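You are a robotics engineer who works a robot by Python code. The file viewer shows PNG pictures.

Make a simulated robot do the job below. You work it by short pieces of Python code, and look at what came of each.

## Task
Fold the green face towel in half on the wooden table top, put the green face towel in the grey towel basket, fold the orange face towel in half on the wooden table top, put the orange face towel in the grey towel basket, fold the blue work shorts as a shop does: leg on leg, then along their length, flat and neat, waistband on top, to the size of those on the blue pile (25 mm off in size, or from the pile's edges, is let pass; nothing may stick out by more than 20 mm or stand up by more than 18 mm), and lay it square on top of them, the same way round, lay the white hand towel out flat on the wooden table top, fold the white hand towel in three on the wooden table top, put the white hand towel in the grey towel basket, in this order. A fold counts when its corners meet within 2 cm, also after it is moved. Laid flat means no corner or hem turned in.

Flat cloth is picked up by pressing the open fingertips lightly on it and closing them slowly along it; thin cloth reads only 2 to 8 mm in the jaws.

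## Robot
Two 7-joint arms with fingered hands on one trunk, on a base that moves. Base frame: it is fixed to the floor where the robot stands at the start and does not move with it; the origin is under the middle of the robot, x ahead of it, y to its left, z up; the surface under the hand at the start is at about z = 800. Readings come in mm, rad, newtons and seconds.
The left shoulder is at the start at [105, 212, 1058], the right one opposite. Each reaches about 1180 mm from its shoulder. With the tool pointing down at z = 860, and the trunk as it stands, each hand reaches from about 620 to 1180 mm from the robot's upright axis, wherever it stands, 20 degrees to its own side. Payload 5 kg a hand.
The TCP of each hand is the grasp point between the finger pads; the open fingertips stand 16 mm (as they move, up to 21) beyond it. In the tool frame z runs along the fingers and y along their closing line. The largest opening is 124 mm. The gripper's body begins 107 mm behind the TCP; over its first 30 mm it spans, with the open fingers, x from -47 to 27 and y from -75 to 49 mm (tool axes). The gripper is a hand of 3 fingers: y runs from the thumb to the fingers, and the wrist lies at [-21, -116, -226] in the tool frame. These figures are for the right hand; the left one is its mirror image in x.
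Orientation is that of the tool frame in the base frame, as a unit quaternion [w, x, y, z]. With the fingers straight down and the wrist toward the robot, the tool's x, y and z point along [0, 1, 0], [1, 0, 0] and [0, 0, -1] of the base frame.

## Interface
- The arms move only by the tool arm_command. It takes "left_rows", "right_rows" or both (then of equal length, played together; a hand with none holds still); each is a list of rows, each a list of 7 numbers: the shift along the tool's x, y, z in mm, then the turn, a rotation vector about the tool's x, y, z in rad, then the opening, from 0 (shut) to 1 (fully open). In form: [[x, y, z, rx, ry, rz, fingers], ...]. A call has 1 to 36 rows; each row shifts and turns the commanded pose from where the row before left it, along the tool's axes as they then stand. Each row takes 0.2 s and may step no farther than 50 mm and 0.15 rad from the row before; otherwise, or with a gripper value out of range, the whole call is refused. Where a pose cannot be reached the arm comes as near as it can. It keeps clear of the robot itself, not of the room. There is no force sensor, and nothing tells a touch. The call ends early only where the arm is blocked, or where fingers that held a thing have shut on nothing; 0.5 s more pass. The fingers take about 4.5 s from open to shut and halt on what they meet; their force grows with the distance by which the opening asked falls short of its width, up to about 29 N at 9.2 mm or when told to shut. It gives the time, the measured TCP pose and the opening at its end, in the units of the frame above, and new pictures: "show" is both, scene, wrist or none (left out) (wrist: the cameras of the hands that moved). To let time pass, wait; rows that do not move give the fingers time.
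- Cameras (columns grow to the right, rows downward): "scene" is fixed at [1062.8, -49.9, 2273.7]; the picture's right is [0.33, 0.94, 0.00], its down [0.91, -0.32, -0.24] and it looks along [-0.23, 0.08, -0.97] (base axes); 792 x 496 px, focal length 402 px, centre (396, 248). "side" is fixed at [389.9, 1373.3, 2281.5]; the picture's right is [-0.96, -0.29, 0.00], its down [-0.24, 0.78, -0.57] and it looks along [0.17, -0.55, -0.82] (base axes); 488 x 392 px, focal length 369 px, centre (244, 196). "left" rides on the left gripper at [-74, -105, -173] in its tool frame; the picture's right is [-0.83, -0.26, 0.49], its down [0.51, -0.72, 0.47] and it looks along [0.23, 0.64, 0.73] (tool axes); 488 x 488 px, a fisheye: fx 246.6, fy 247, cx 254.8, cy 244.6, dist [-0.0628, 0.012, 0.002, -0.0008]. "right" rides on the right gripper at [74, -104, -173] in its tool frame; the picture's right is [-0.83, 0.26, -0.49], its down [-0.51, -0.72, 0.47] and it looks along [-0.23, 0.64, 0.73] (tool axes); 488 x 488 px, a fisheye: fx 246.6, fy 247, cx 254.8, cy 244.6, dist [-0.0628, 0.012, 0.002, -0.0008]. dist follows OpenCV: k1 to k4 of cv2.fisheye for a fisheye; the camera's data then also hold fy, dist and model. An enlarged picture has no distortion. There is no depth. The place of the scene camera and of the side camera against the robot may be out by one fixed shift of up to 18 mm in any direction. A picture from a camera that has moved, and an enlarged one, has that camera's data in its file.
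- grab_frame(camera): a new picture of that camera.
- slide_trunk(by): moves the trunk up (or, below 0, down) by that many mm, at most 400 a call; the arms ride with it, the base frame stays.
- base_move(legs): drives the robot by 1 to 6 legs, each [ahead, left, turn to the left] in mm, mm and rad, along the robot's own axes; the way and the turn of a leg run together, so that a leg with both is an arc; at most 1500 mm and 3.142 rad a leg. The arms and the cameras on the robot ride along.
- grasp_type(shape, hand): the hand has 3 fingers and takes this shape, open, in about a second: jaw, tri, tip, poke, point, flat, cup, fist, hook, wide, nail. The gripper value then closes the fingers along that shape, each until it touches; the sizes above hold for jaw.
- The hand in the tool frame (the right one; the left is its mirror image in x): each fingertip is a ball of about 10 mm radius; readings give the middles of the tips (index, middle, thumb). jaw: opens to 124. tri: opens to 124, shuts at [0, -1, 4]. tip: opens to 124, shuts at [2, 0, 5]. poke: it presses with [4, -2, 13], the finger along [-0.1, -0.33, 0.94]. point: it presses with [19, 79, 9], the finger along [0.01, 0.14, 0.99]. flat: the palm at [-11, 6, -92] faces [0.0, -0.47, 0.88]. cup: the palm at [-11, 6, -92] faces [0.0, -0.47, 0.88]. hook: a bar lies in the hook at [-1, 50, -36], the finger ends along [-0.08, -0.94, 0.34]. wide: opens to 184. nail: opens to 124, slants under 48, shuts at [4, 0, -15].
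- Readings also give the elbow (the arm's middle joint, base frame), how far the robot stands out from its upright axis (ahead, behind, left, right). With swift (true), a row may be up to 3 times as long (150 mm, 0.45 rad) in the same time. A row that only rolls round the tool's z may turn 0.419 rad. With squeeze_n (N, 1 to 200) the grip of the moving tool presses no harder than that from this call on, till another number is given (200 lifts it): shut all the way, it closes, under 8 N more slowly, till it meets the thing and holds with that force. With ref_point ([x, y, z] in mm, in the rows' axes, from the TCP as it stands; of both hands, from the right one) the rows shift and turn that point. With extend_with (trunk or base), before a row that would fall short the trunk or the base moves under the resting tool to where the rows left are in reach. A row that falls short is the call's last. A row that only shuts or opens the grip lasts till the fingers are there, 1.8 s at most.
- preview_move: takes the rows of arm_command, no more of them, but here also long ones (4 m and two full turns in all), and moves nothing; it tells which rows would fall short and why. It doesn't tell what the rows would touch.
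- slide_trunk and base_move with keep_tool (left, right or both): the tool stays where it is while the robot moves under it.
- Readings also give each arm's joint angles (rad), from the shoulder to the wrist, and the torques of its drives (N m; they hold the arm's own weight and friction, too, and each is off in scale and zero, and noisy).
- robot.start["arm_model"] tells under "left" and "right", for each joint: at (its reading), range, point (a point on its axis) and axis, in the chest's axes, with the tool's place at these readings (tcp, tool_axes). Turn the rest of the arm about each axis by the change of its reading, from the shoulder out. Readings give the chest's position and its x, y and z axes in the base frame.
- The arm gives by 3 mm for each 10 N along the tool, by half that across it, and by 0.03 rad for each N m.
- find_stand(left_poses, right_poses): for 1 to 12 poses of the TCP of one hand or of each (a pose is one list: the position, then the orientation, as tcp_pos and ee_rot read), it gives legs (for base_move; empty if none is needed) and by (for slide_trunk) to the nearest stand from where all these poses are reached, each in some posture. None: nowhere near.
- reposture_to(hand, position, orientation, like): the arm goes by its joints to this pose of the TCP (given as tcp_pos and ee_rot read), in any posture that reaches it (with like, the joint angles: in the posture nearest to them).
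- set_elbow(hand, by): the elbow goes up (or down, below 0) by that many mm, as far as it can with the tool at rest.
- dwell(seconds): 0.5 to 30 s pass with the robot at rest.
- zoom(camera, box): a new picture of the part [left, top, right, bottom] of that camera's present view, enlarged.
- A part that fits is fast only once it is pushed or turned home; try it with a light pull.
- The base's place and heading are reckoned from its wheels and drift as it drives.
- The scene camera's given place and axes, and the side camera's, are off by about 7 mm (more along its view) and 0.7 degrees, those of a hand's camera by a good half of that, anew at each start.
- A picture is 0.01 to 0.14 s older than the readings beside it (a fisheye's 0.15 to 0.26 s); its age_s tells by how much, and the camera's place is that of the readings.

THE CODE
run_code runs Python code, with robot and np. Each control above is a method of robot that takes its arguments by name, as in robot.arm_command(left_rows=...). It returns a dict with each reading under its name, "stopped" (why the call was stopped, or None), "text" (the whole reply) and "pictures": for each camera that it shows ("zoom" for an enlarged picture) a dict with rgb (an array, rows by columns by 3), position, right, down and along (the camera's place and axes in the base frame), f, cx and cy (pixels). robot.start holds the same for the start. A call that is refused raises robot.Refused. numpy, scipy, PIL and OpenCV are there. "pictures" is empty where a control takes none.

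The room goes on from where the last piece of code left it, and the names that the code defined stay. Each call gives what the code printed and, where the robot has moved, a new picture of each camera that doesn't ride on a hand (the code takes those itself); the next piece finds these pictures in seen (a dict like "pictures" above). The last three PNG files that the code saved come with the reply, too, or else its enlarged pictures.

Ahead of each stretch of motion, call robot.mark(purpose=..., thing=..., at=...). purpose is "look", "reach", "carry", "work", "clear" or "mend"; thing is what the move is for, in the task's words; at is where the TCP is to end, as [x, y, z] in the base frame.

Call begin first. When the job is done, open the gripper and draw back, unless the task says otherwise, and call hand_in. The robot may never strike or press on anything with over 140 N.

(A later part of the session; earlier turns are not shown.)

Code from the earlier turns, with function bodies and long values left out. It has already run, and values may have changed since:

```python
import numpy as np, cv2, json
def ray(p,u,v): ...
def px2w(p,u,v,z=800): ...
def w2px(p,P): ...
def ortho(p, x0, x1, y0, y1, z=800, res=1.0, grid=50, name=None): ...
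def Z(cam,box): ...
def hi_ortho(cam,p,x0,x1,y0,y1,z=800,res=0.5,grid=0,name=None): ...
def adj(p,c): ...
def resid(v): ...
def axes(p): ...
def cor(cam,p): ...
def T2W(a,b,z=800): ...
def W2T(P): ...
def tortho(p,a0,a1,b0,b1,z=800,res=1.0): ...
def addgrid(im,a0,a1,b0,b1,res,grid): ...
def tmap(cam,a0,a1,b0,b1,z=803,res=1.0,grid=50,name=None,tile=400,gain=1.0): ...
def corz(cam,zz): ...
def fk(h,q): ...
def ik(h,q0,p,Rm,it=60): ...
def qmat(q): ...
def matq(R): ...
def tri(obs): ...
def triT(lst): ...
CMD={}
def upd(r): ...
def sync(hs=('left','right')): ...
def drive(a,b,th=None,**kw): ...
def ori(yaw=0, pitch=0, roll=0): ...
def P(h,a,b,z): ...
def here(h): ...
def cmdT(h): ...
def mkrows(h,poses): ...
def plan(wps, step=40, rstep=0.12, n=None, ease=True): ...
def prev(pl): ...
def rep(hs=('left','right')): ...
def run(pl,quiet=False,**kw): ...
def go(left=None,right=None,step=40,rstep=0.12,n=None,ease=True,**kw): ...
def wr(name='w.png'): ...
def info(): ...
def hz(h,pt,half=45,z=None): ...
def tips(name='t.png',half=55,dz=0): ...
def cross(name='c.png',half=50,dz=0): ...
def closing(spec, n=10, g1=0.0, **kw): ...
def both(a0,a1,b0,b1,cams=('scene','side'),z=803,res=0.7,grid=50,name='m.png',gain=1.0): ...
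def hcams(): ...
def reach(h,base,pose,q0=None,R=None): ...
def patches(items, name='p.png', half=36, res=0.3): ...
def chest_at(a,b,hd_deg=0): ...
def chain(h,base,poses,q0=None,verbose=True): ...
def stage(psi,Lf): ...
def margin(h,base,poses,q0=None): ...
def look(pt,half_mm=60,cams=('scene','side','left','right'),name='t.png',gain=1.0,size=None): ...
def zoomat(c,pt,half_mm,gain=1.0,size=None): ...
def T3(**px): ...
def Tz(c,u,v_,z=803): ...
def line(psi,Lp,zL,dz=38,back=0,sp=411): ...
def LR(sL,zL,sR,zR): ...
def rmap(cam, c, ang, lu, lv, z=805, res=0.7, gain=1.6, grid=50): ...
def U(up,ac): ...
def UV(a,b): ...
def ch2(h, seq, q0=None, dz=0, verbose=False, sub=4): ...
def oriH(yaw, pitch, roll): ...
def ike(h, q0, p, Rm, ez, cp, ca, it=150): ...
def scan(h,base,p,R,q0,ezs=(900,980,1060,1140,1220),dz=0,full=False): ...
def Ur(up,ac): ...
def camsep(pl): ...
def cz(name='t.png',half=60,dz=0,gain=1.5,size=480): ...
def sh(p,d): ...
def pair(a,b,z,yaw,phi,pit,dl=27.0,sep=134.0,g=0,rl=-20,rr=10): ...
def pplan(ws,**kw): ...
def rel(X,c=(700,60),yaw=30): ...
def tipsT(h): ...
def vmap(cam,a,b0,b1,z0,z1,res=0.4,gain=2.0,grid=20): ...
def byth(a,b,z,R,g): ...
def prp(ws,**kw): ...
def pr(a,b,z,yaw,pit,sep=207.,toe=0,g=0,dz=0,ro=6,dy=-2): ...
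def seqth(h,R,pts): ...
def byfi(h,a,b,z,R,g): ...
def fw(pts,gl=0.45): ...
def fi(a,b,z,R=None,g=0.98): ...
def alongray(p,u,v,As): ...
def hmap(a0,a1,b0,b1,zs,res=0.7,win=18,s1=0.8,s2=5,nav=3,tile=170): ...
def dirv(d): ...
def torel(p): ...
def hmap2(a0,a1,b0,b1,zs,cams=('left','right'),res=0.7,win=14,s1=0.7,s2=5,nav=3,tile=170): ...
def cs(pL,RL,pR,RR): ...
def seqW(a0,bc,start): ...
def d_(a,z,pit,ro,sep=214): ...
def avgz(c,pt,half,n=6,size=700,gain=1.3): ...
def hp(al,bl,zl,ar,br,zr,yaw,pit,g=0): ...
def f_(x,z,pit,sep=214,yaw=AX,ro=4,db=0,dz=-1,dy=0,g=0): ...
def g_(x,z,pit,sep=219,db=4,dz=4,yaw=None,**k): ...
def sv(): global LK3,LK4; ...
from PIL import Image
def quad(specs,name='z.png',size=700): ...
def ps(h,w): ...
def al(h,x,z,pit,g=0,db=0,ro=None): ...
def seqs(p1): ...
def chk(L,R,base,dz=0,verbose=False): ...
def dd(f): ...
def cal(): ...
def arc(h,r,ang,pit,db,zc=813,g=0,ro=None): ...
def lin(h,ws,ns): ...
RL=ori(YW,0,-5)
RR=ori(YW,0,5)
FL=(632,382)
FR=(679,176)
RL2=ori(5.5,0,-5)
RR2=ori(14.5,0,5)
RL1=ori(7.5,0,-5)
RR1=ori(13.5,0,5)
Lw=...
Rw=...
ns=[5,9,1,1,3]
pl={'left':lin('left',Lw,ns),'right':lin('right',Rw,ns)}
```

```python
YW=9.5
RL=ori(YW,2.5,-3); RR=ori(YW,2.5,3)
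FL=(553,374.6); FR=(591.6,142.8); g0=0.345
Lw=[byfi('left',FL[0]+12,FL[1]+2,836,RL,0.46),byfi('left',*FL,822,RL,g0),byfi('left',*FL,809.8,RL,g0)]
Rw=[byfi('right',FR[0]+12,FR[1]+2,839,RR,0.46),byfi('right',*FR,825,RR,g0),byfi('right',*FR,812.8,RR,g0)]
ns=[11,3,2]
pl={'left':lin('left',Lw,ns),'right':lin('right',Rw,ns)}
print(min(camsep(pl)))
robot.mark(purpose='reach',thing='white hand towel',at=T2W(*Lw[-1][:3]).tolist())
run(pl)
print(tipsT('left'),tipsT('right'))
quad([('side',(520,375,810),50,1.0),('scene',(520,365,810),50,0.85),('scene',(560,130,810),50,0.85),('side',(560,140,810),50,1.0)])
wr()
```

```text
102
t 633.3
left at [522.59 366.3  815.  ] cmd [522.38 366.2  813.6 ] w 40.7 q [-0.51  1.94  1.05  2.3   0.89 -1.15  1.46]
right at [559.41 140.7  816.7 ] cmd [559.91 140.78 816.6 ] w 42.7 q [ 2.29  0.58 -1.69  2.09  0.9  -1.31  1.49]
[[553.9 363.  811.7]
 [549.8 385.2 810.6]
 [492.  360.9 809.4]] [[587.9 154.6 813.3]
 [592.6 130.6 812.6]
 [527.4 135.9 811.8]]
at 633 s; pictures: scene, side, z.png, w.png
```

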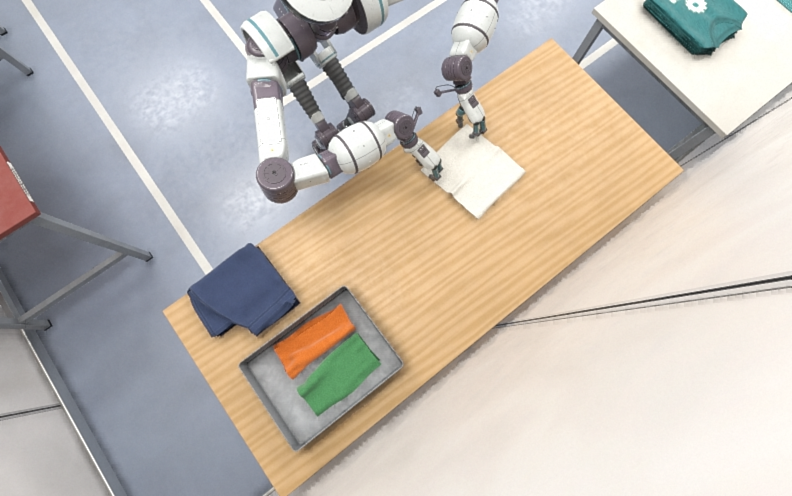

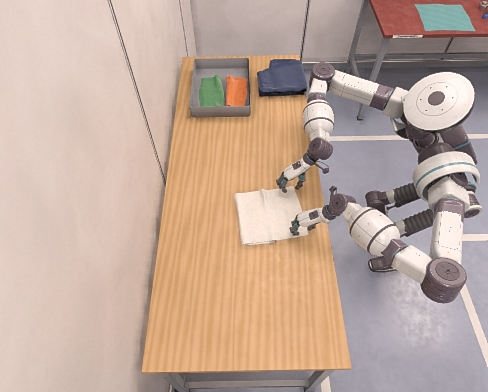

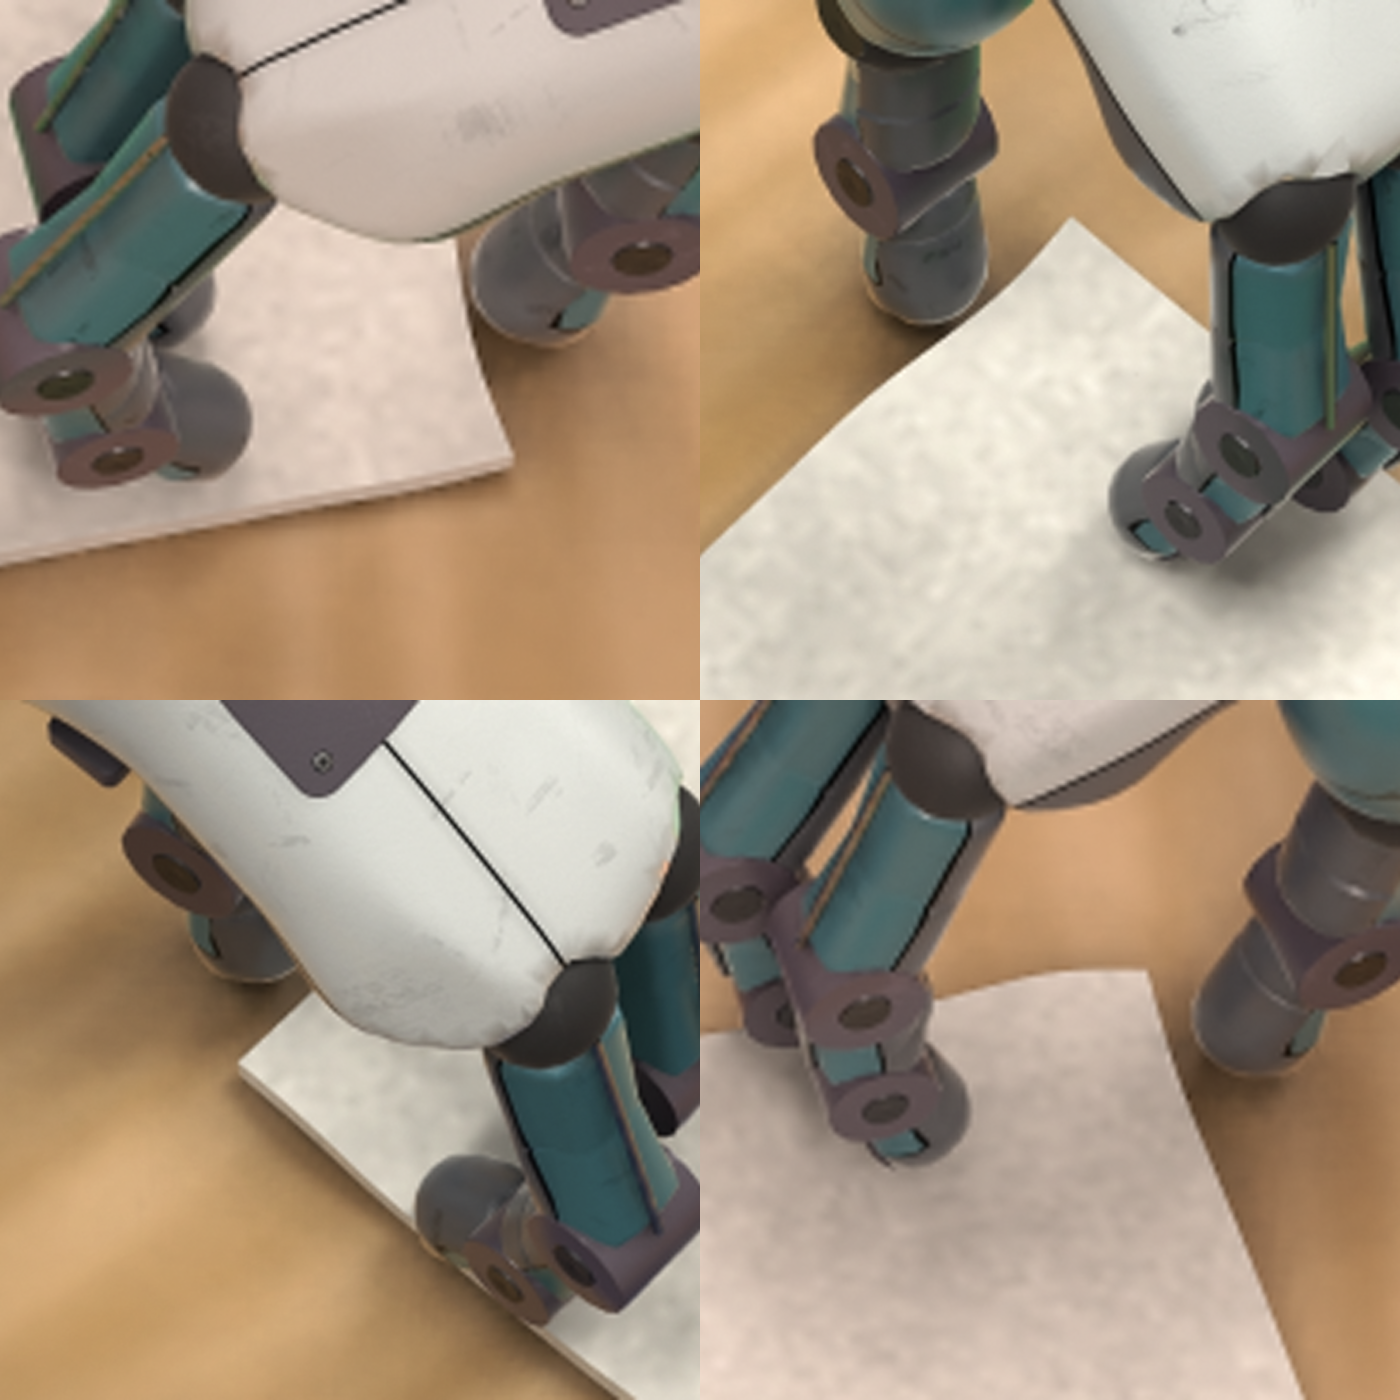

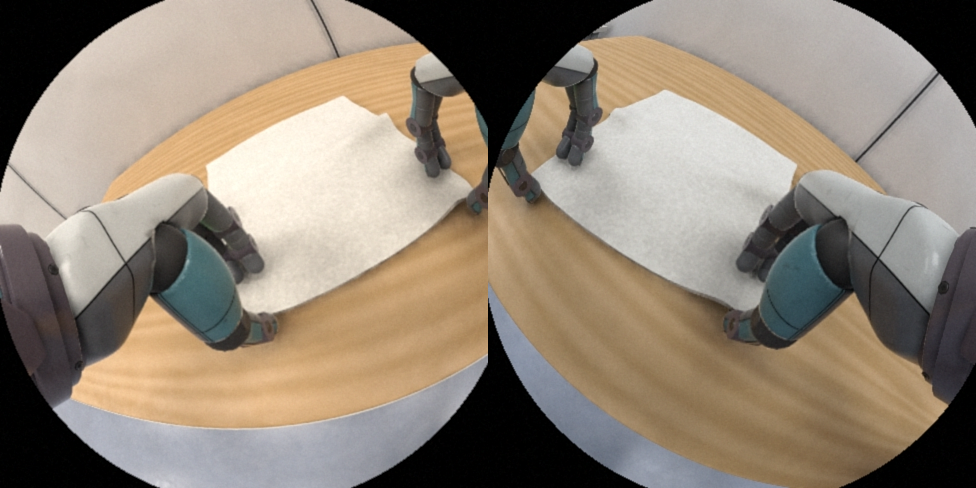

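```python
Lw=[byfi('left',*FL,810,RL,0.315),byfi('left',*FL,810,RL,0.05),byfi('left',*FL,810.3,RL,0.05)[:4]+(0.0,)]
Rw=[byfi('right',*FR,811.3,RR,0.315),byfi('right',FR[0],FR[1]+2,811.3,RR,0.05),byfi('right',FR[0],FR[1]+2,811.6,RR,0.05)[:4]+(0.0,)]
ns=[1,9,1]
pl={'left':lin('left',Lw,ns),'right':lin('right',Rw,ns)}
robot.mark(purpose='work',thing='white hand towel',at=T2W(*Lw[-1][:3]).tolist())
run(pl,squeeze_n=12)
print(tipsT('left'),tipsT('right'))
quad([('side',(535,380,815),45,1.0),('scene',(535,365,815),45,0.85),('scene',(575,130,815),45,0.85),('side',(575,140,815),45,1.0)])
wr()
```

```text
t 636.2
left at [540.09 369.32 815.4 ] cmd [540.4  369.21 814.9 ] w 13.4 q [-0.51  1.96  1.05  2.26  0.91 -1.13  1.44]
right at [577.29 145.59 816.6 ] cmd [577.94 145.79 816.2 ] w 11.5 q [ 2.29  0.57 -1.68  2.05  0.9  -1.3   1.46]
[[554.1 362.4 812.1]
 [552.3 387.1 811.5]
 [530.6 365.3 812.7]] [[589.1 156.3 813.6]
 [592.4 133.9 813.1]
 [568.8 145.1 815.6]]
at 636 s; pictures: scene, side, z.png, w.png
```

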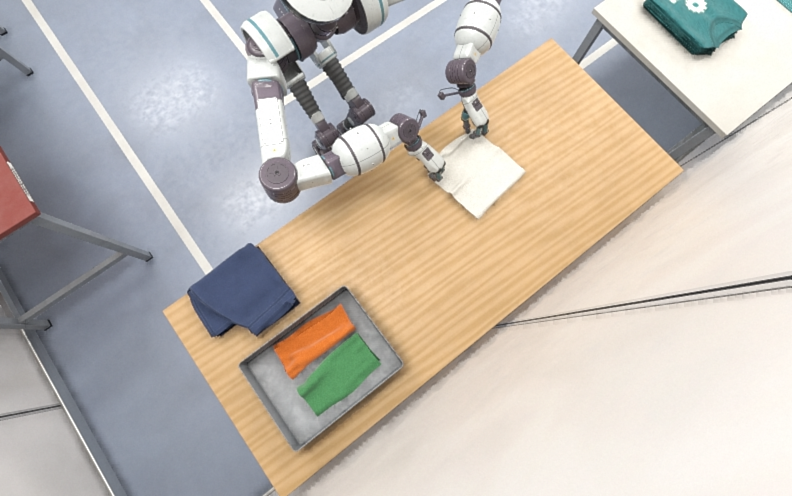

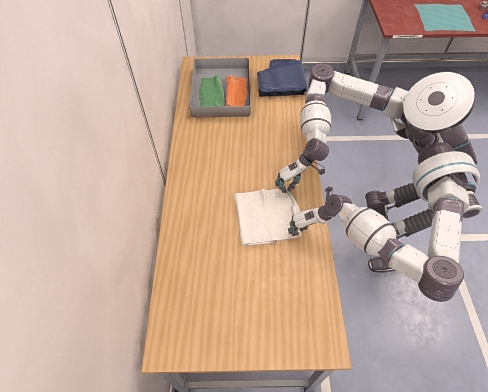

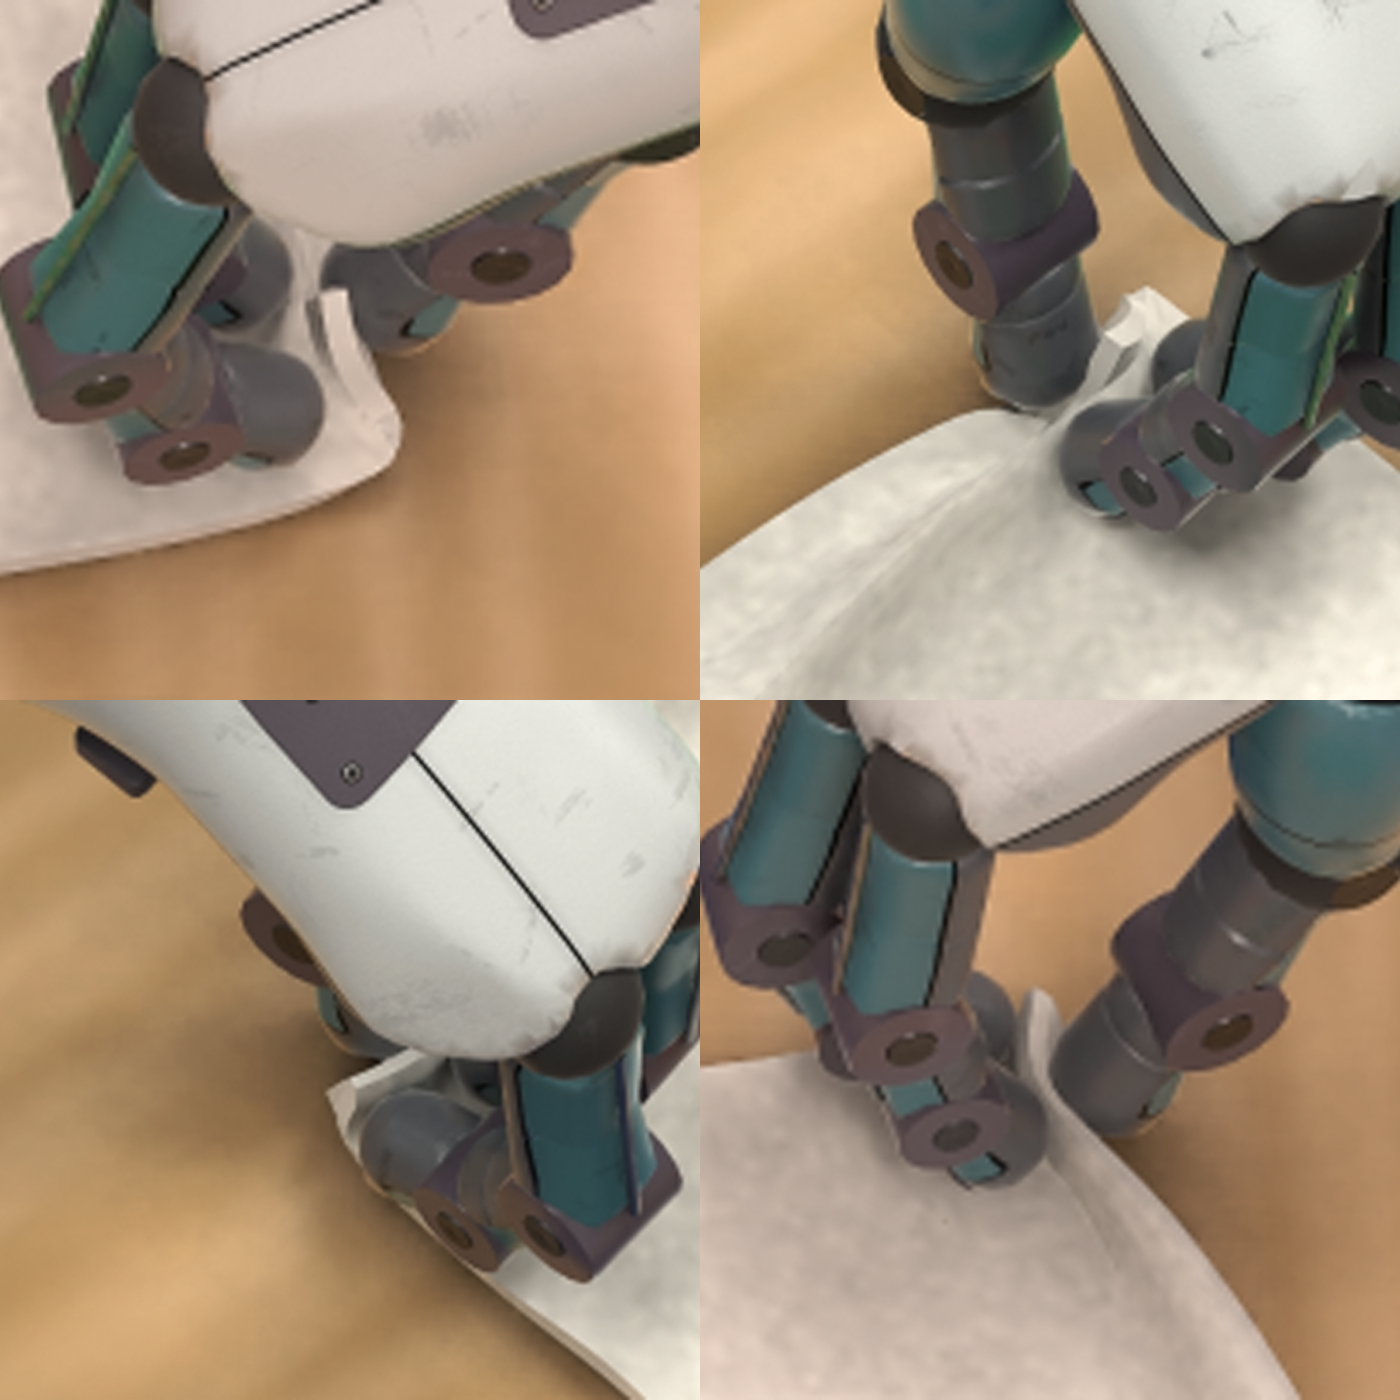

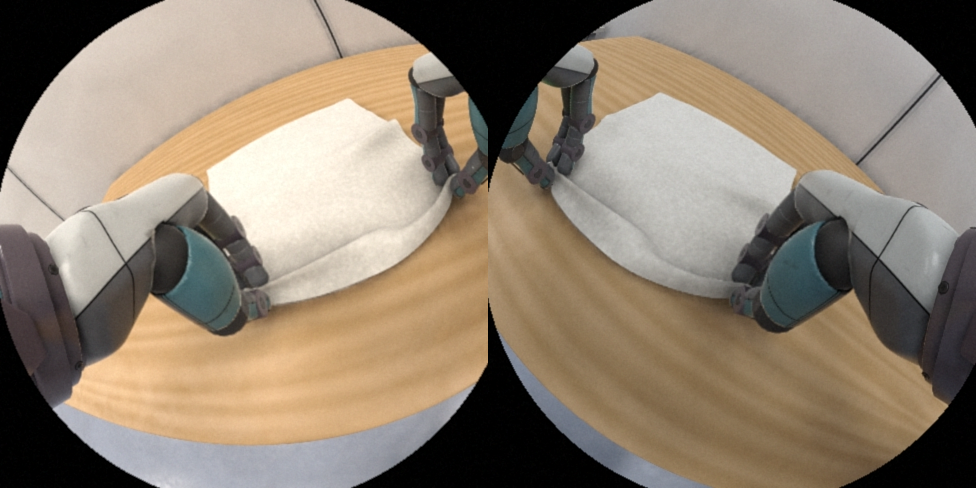

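```python
pl={h:[(CMD[h][0],CMD[h][1],0.0)]*2 for h in ('left','right')}
run(pl)
print(tipsT('left'),tipsT('right'))
quad([('side',(538,378,815),30,1.0),('scene',(538,368,815),30,0.85),('scene',(575,135,815),30,0.85),('side',(575,140,815),30,1.0)])
cz()
```

```text
t 636.7
left at [540.16 369.2  815.4 ] cmd [540.4  369.21 814.9 ] w 13.4 q [-0.51  1.96  1.05  2.26  0.91 -1.13  1.44]
right at [577.19 145.62 816.6 ] cmd [577.94 145.79 816.2 ] w 10.1 q [ 2.29  0.57 -1.68  2.05  0.9  -1.3   1.46]
[[554.2 362.3 812.1]
 [552.3 387.  811.5]
 [530.7 365.2 812.7]] [[589.  156.3 813.6]
 [591.8 133.  813.4]
 [568.2 145.4 814.3]]
at 637 s; pictures: scene, side, z.png, t.png
```

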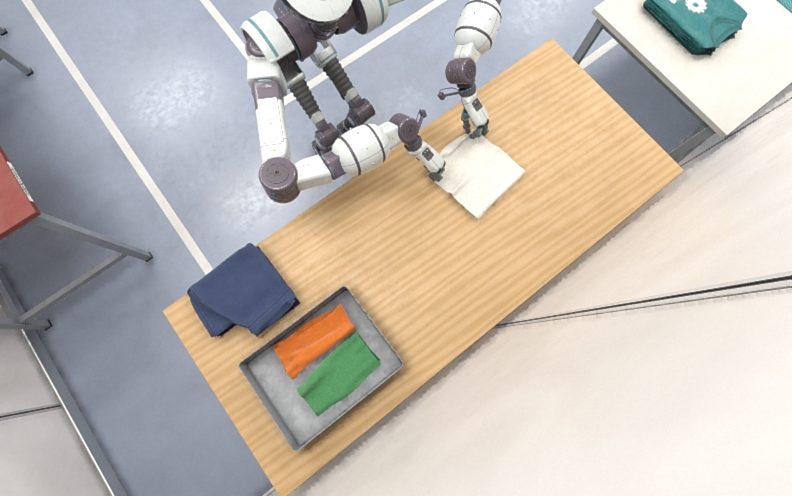

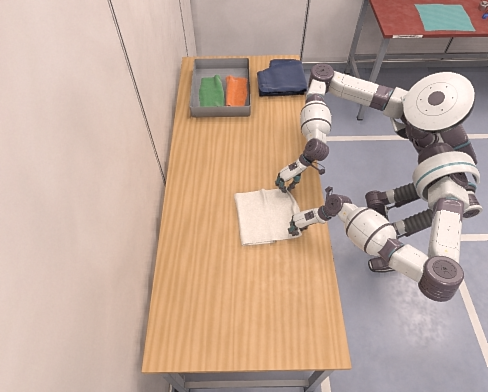

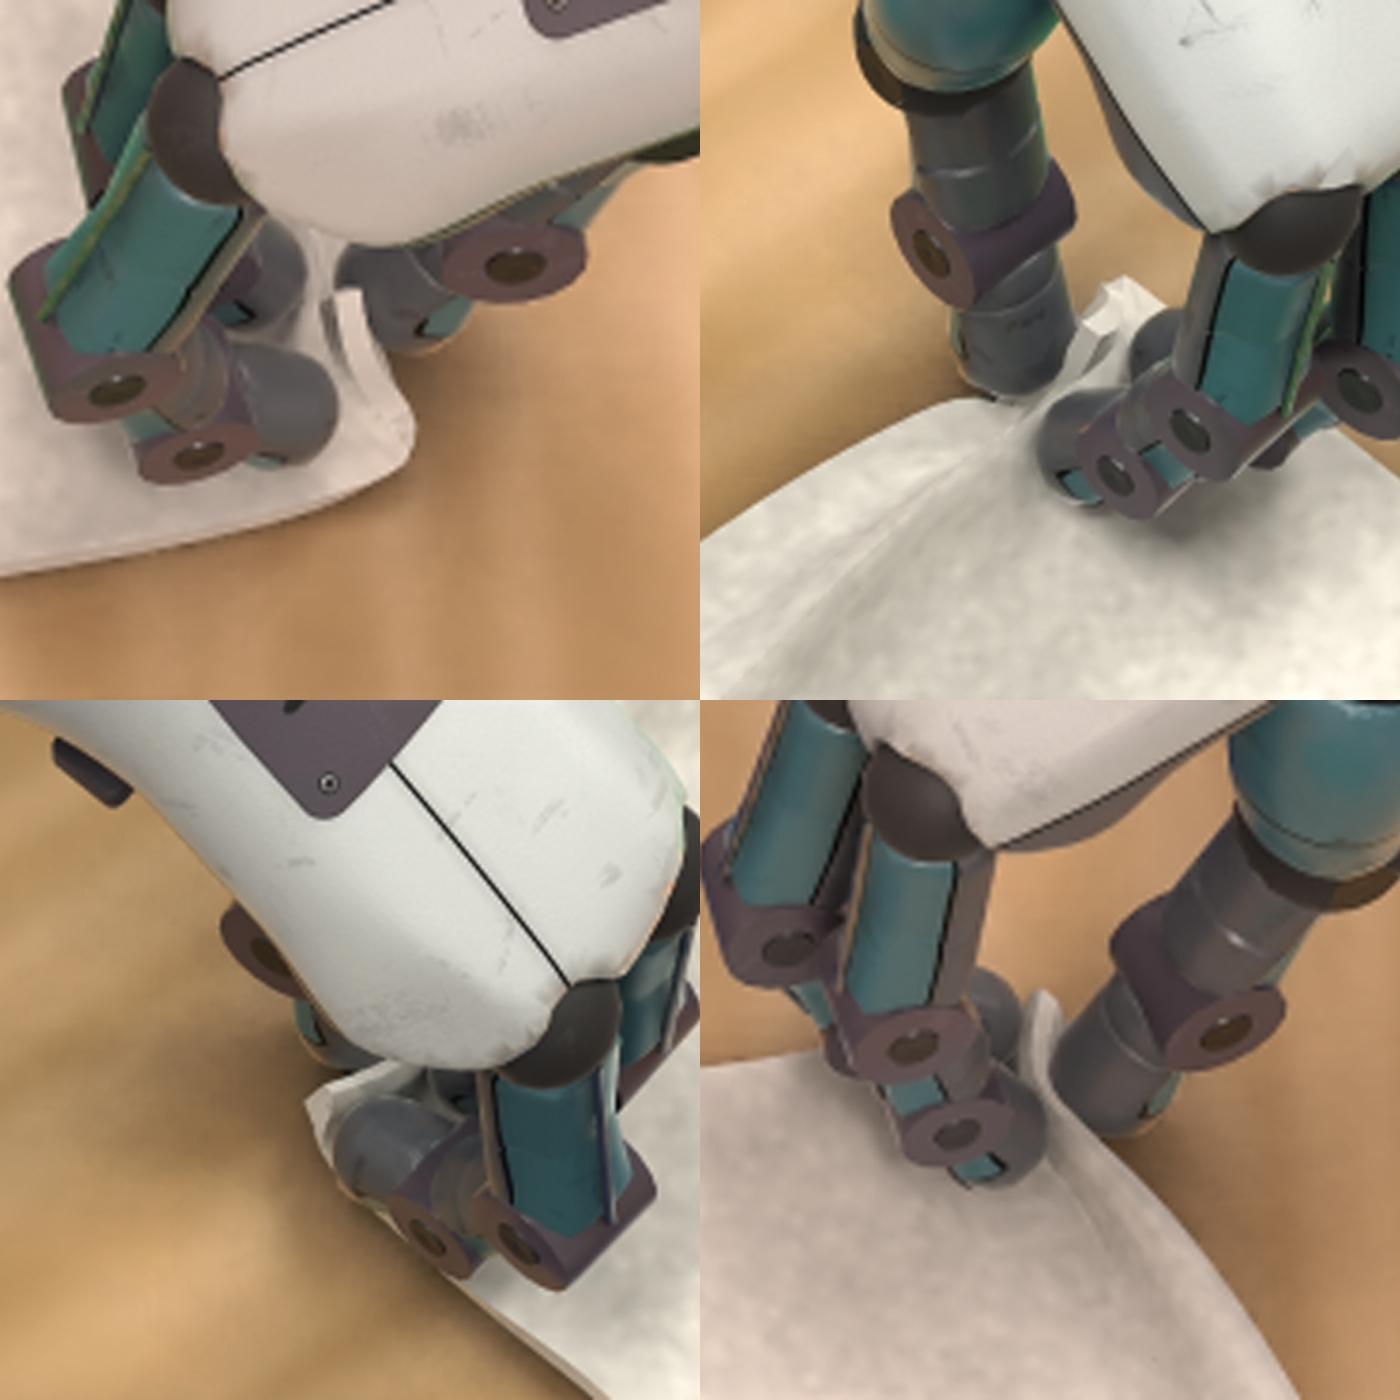

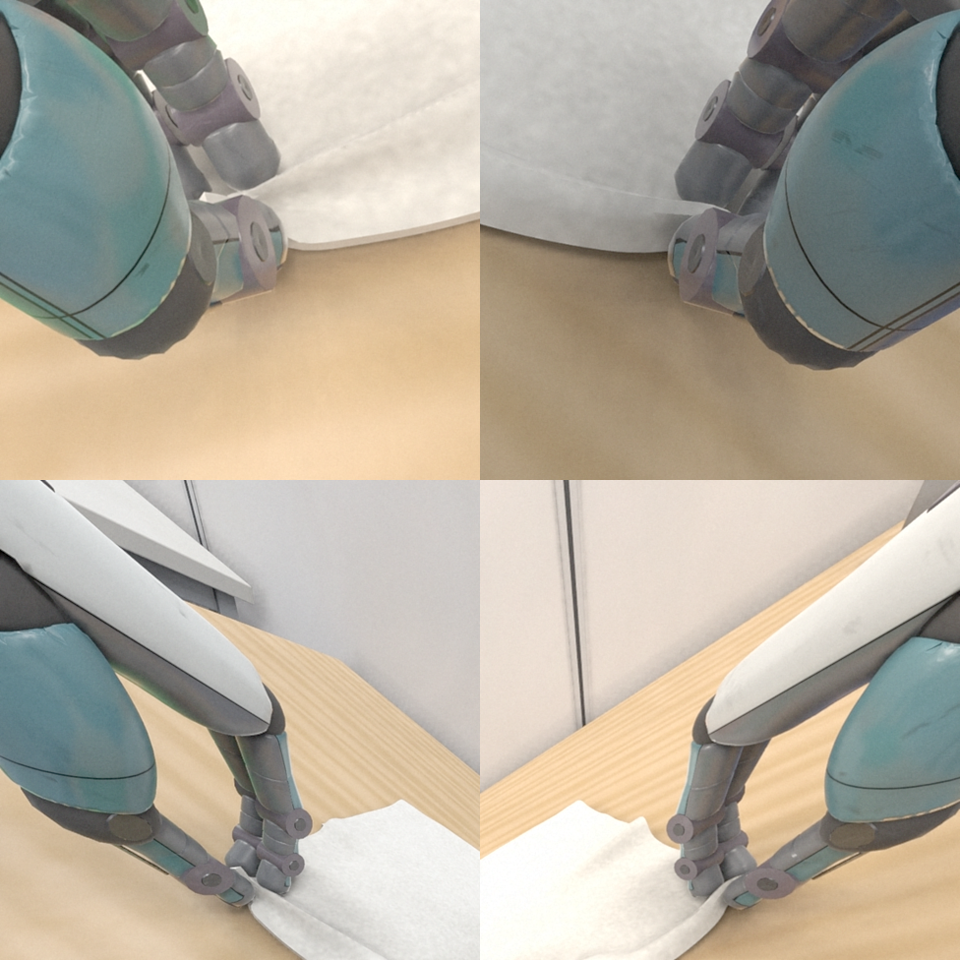

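```python
pL=cmdT('left'); pR=cmdT('right')
Lw=[(pL[0],pL[1],pL[2]+2.5,RL,0),(pL[0],pL[1],pL[2]+3.5,RL,0),(pL[0]+8,pL[1]+1.3,pL[2]+30,RL,0)]
Rw=[(pR[0],pR[1],pR[2]+2.5,RR,0),(pR[0],pR[1],pR[2]+3.5,RR,0),(pR[0]+8,pR[1]+1.3,pR[2]+30,RR,0)]
ns=[2,3,4]
pl={'left':lin('left',Lw,ns),'right':lin('right',Rw,ns)}
run(pl,squeeze_n=15)
print(tipsT('left'),tipsT('right'))
quad([('side',(548,378,835),40,1.0),('scene',(548,368,835),40,0.85),('scene',(585,138,835),40,0.85),('side',(585,143,835),40,1.0)])
cz()
```

```text
t 639.0
left at [548.77 370.28 844.5 ] cmd [548.4  370.51 844.9 ] w 6.6 q [-0.46  1.97  1.06  2.24  0.98 -1.14  1.4 ]
right at [585.81 146.38 846.3 ] cmd [585.94 147.09 846.2 ] w 7.6 q [ 2.33  0.56 -1.66  2.02  0.96 -1.31  1.43]
[[562.2 363.  840.5]
 [559.5 387.2 838.6]
 [539.3 366.3 841.8]] [[597.5 157.1 843.2]
 [598.  133.2 842.6]
 [578.1 145.4 844.2]]
at 639 s; pictures: scene, side, z.png, t.png
```

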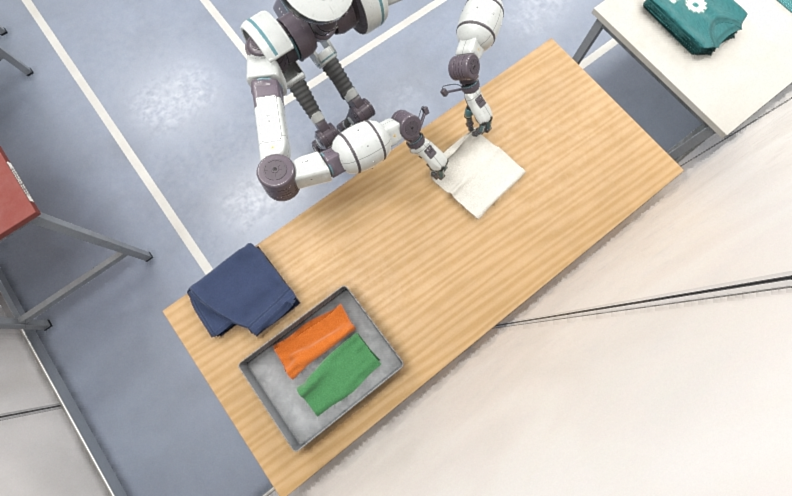

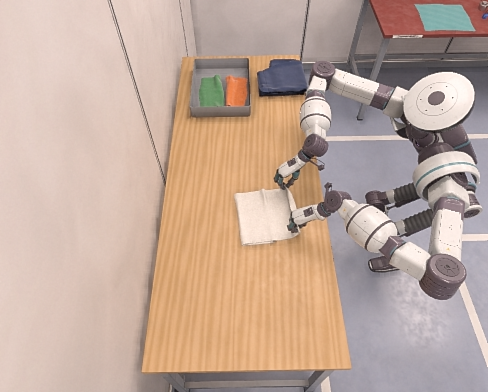

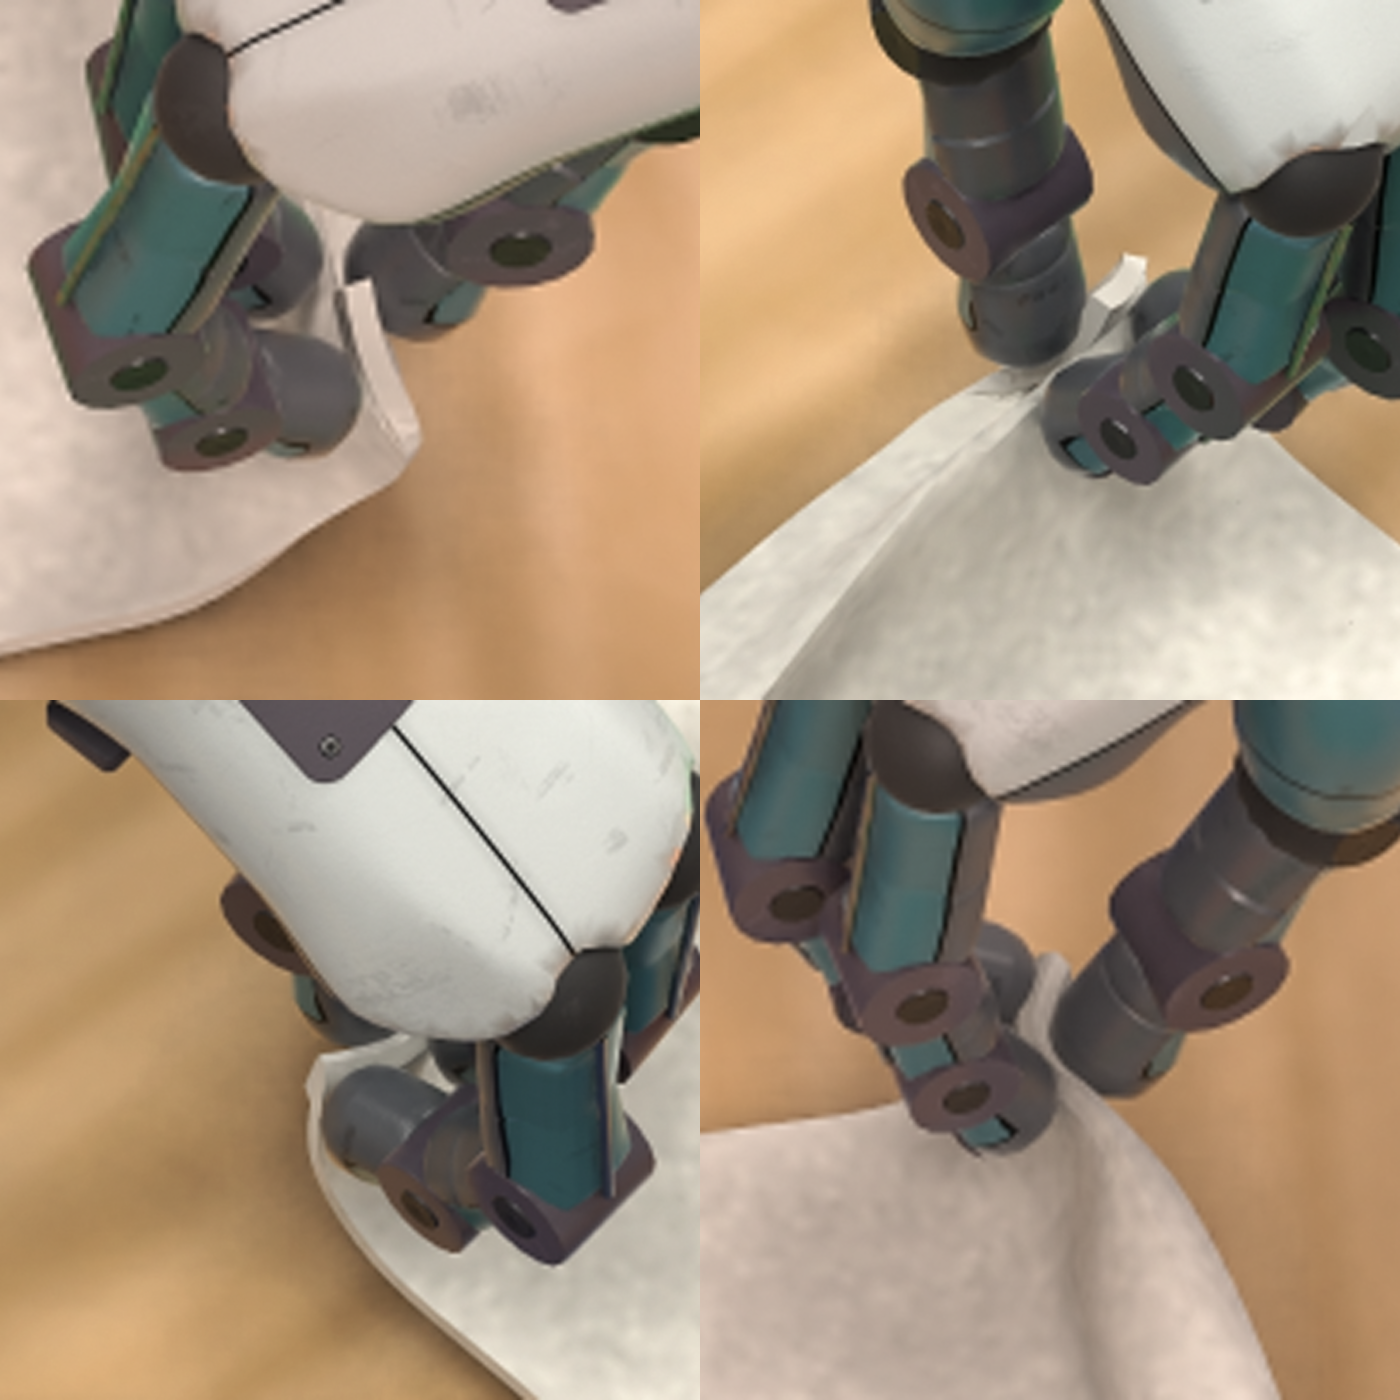

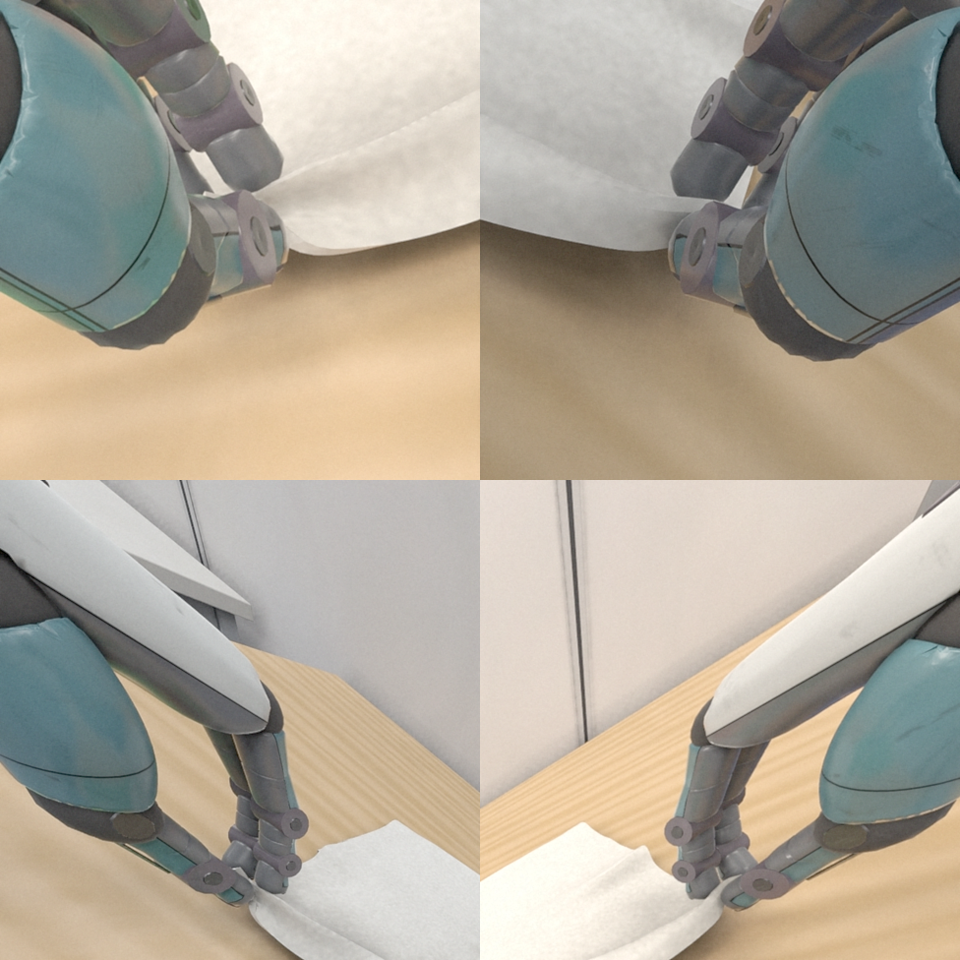

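```python
AXN=7.5
ca,sa=np.cos(np.radians(AXN)),np.sin(np.radians(AXN))
NFL=np.array([655.4,398.]); NFR=np.array([681.,173.])
def al2(h,x,z,pit,g=0,db=0,yaw=None,ro=3):
    w=al(h,x,z,pit,g,db,ro)
    if yaw is not None: w=w[:3]+(ori(yaw,pit,-ro if h=='left' else ro),g)
    return w
Lw=[al2('left',-80,886,2,0,-11,9),al2('left',-35,914,0,0,-8,8.5),al2('left',15,918,-4,0,-5,8),al2('left',62,895,-8,0,-2),al2('left',88,866,-11,0,0),al2('left',97,846,-12,0,0)]
Rw=[al2('right',-72,886,2,0,-10,9),al2('right',-30,914,0,0,-7,8.5),al2('right',18,918,-4,0,-4,8),al2('right',65,895,-8,0,-1),al2('right',92,866,-11,0,0),al2('right',101,847,-12,0,0)]
print(np.round(Lw[-1][:3],1),np.round(Rw[-1][:3],1))
pl=plan({'left':Lw,'right':Rw},step=20)
print(len(pl['left']),min(camsep(pl))); prev(pl)
robot.mark(purpose='work',thing='white hand towel',at=T2W(*Lw[-1][:3]).tolist())
run(pl)
print(tipsT('left'),tipsT('right'))
sv()
```

```text
[751.6 410.7 846. ] [781.1 186.2 847. ]
17 98
17 rows: every row is in reach
left fingertips at the last pose, as now bent (base frame): [[602.0, 586.0, 839.0], [592.0, 609.0, 837.0], [580.0, 583.0, 846.0]]
right fingertips at the last pose, as now bent (base frame): [[692.0, 395.0, 846.0], [699.0, 372.0, 846.0], [677.0, 380.0, 852.0]]
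t 642.9
left at [751.92 410.21 846.1 ] cmd [751.57 410.66 846.  ] w 6.3 q [-0.59  2.31  1.14  1.47  1.52 -1.05  0.81]
right at [780.72 185.75 847.3 ] cmd [781.14 186.18 847.  ] w 7.6 q [ 2.29  0.25 -1.6   1.2   1.33 -1.25  0.9 ]
[[764.6 403.2 840.7]
 [760.9 427.7 838.8]
 [742.  406.3 845.5]] [[791.7 195.9 841.1]
 [791.3 172.  841.3]
 [772.7 185.  847.1]]
at 643 s; pictures: scene, side, t2.png, m.png
```

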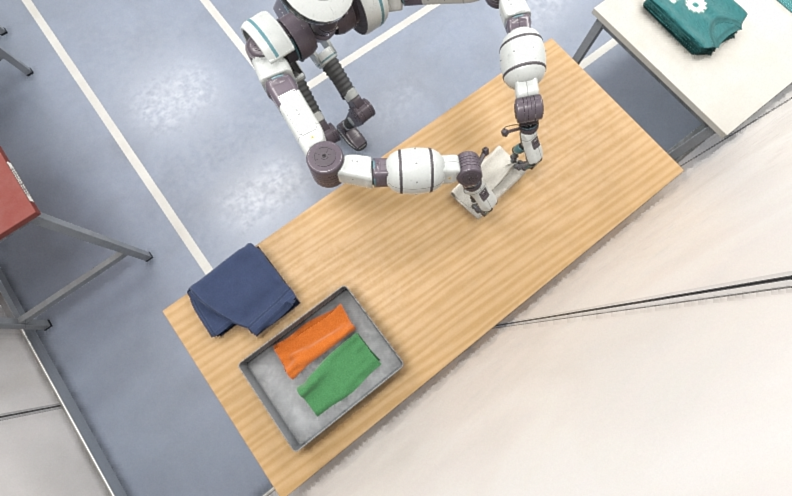

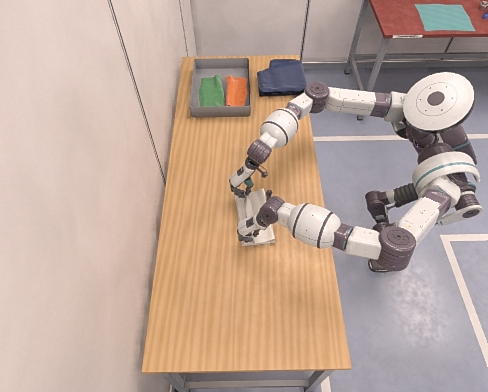

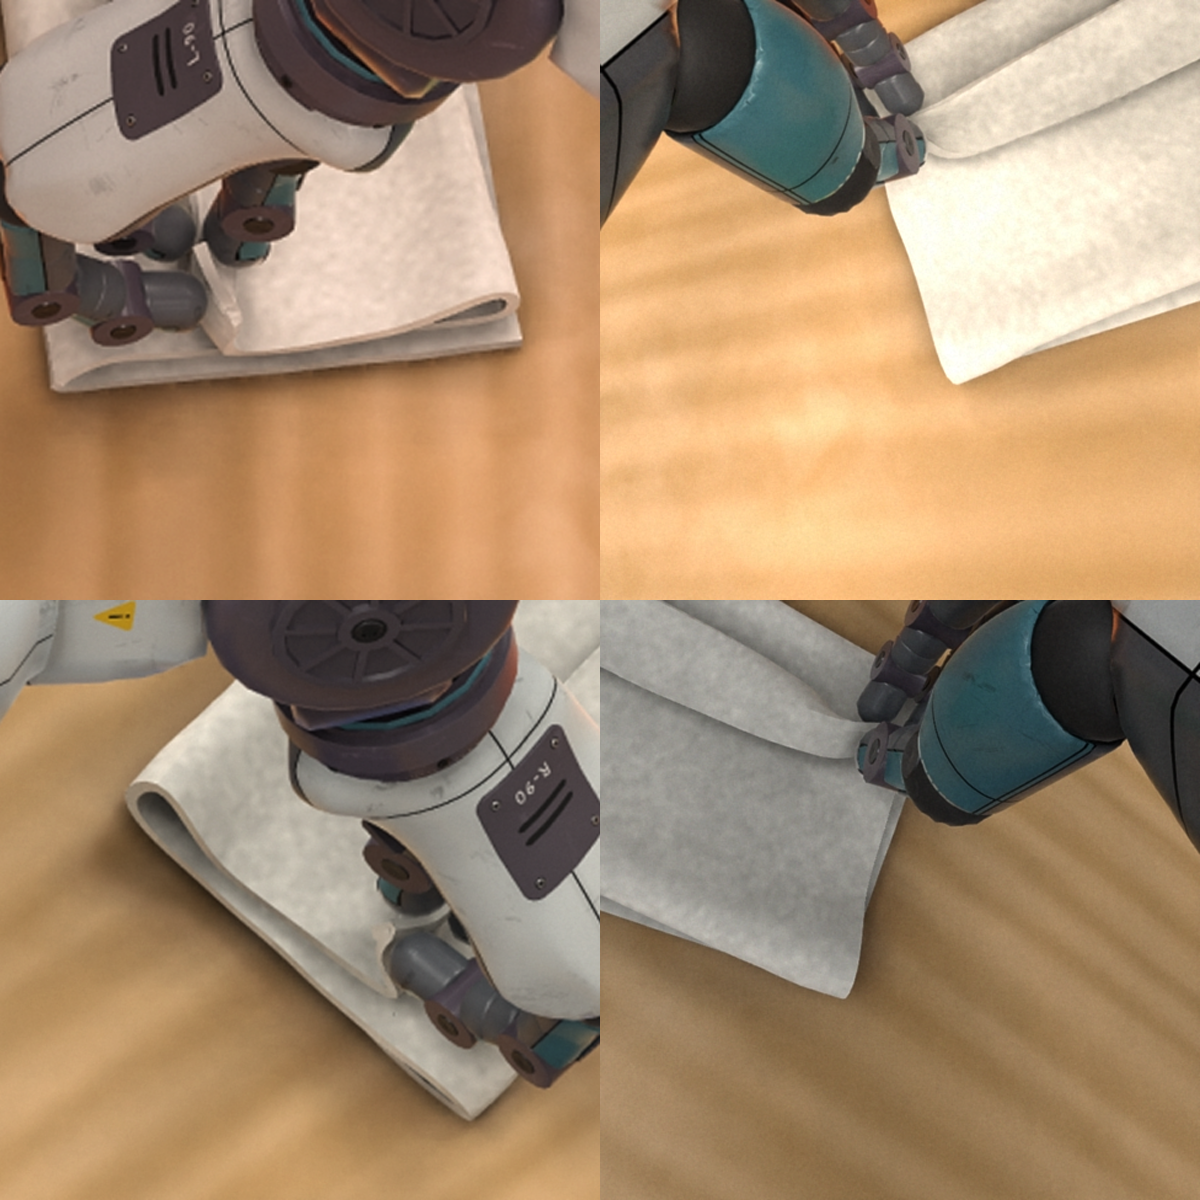

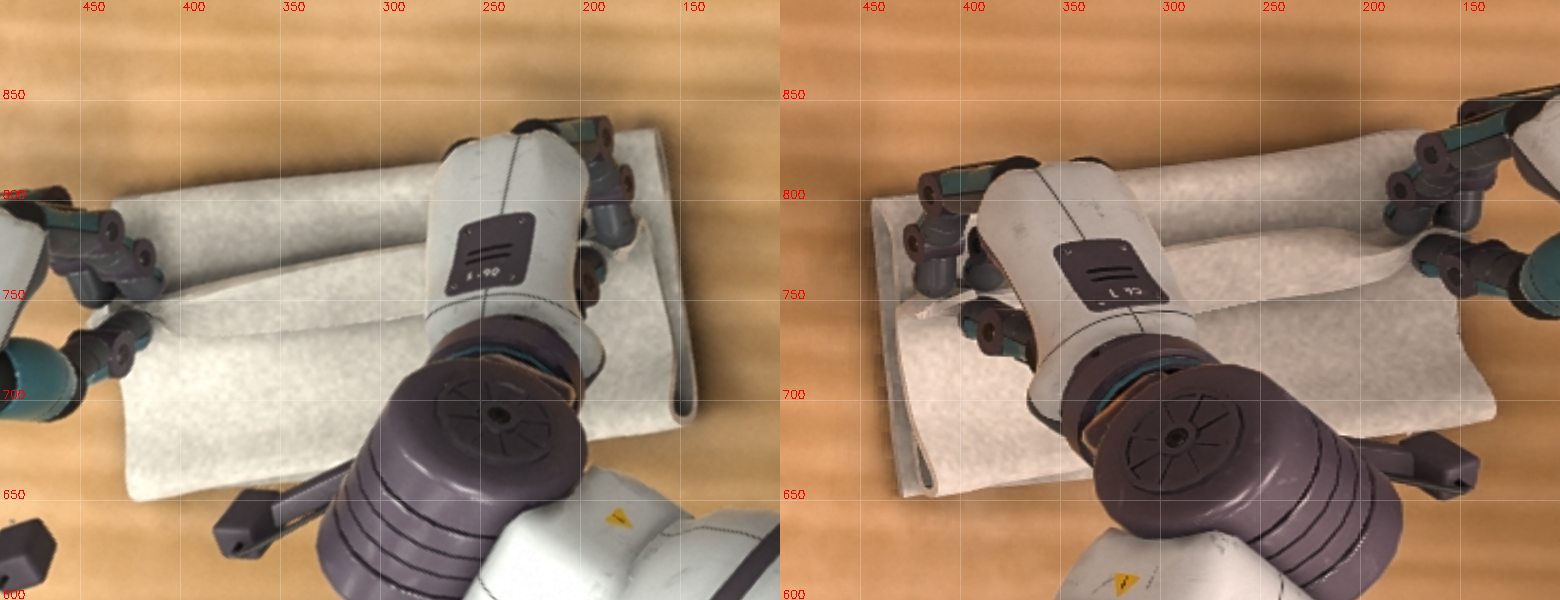

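```python
both(620,740,110,450,cams=('left','right'),z=803,res=0.3,gain=1.0,grid=10,name='m1.png')
im=np.asarray(Image.open('m1.png')); w=im.shape[1]//2
Image.fromarray(np.vstack([im[:,:w],im[:,w:]])).save('m1.png')
quad([('side',(760,430,825),45,1.0),('scene',(770,170,825),55,0.9),('scene',(700,145,808),35,1.2),('right',(688,170,805),45,1.6)])
```

```text
at 643 s; pictures: m1.png, z.png
```

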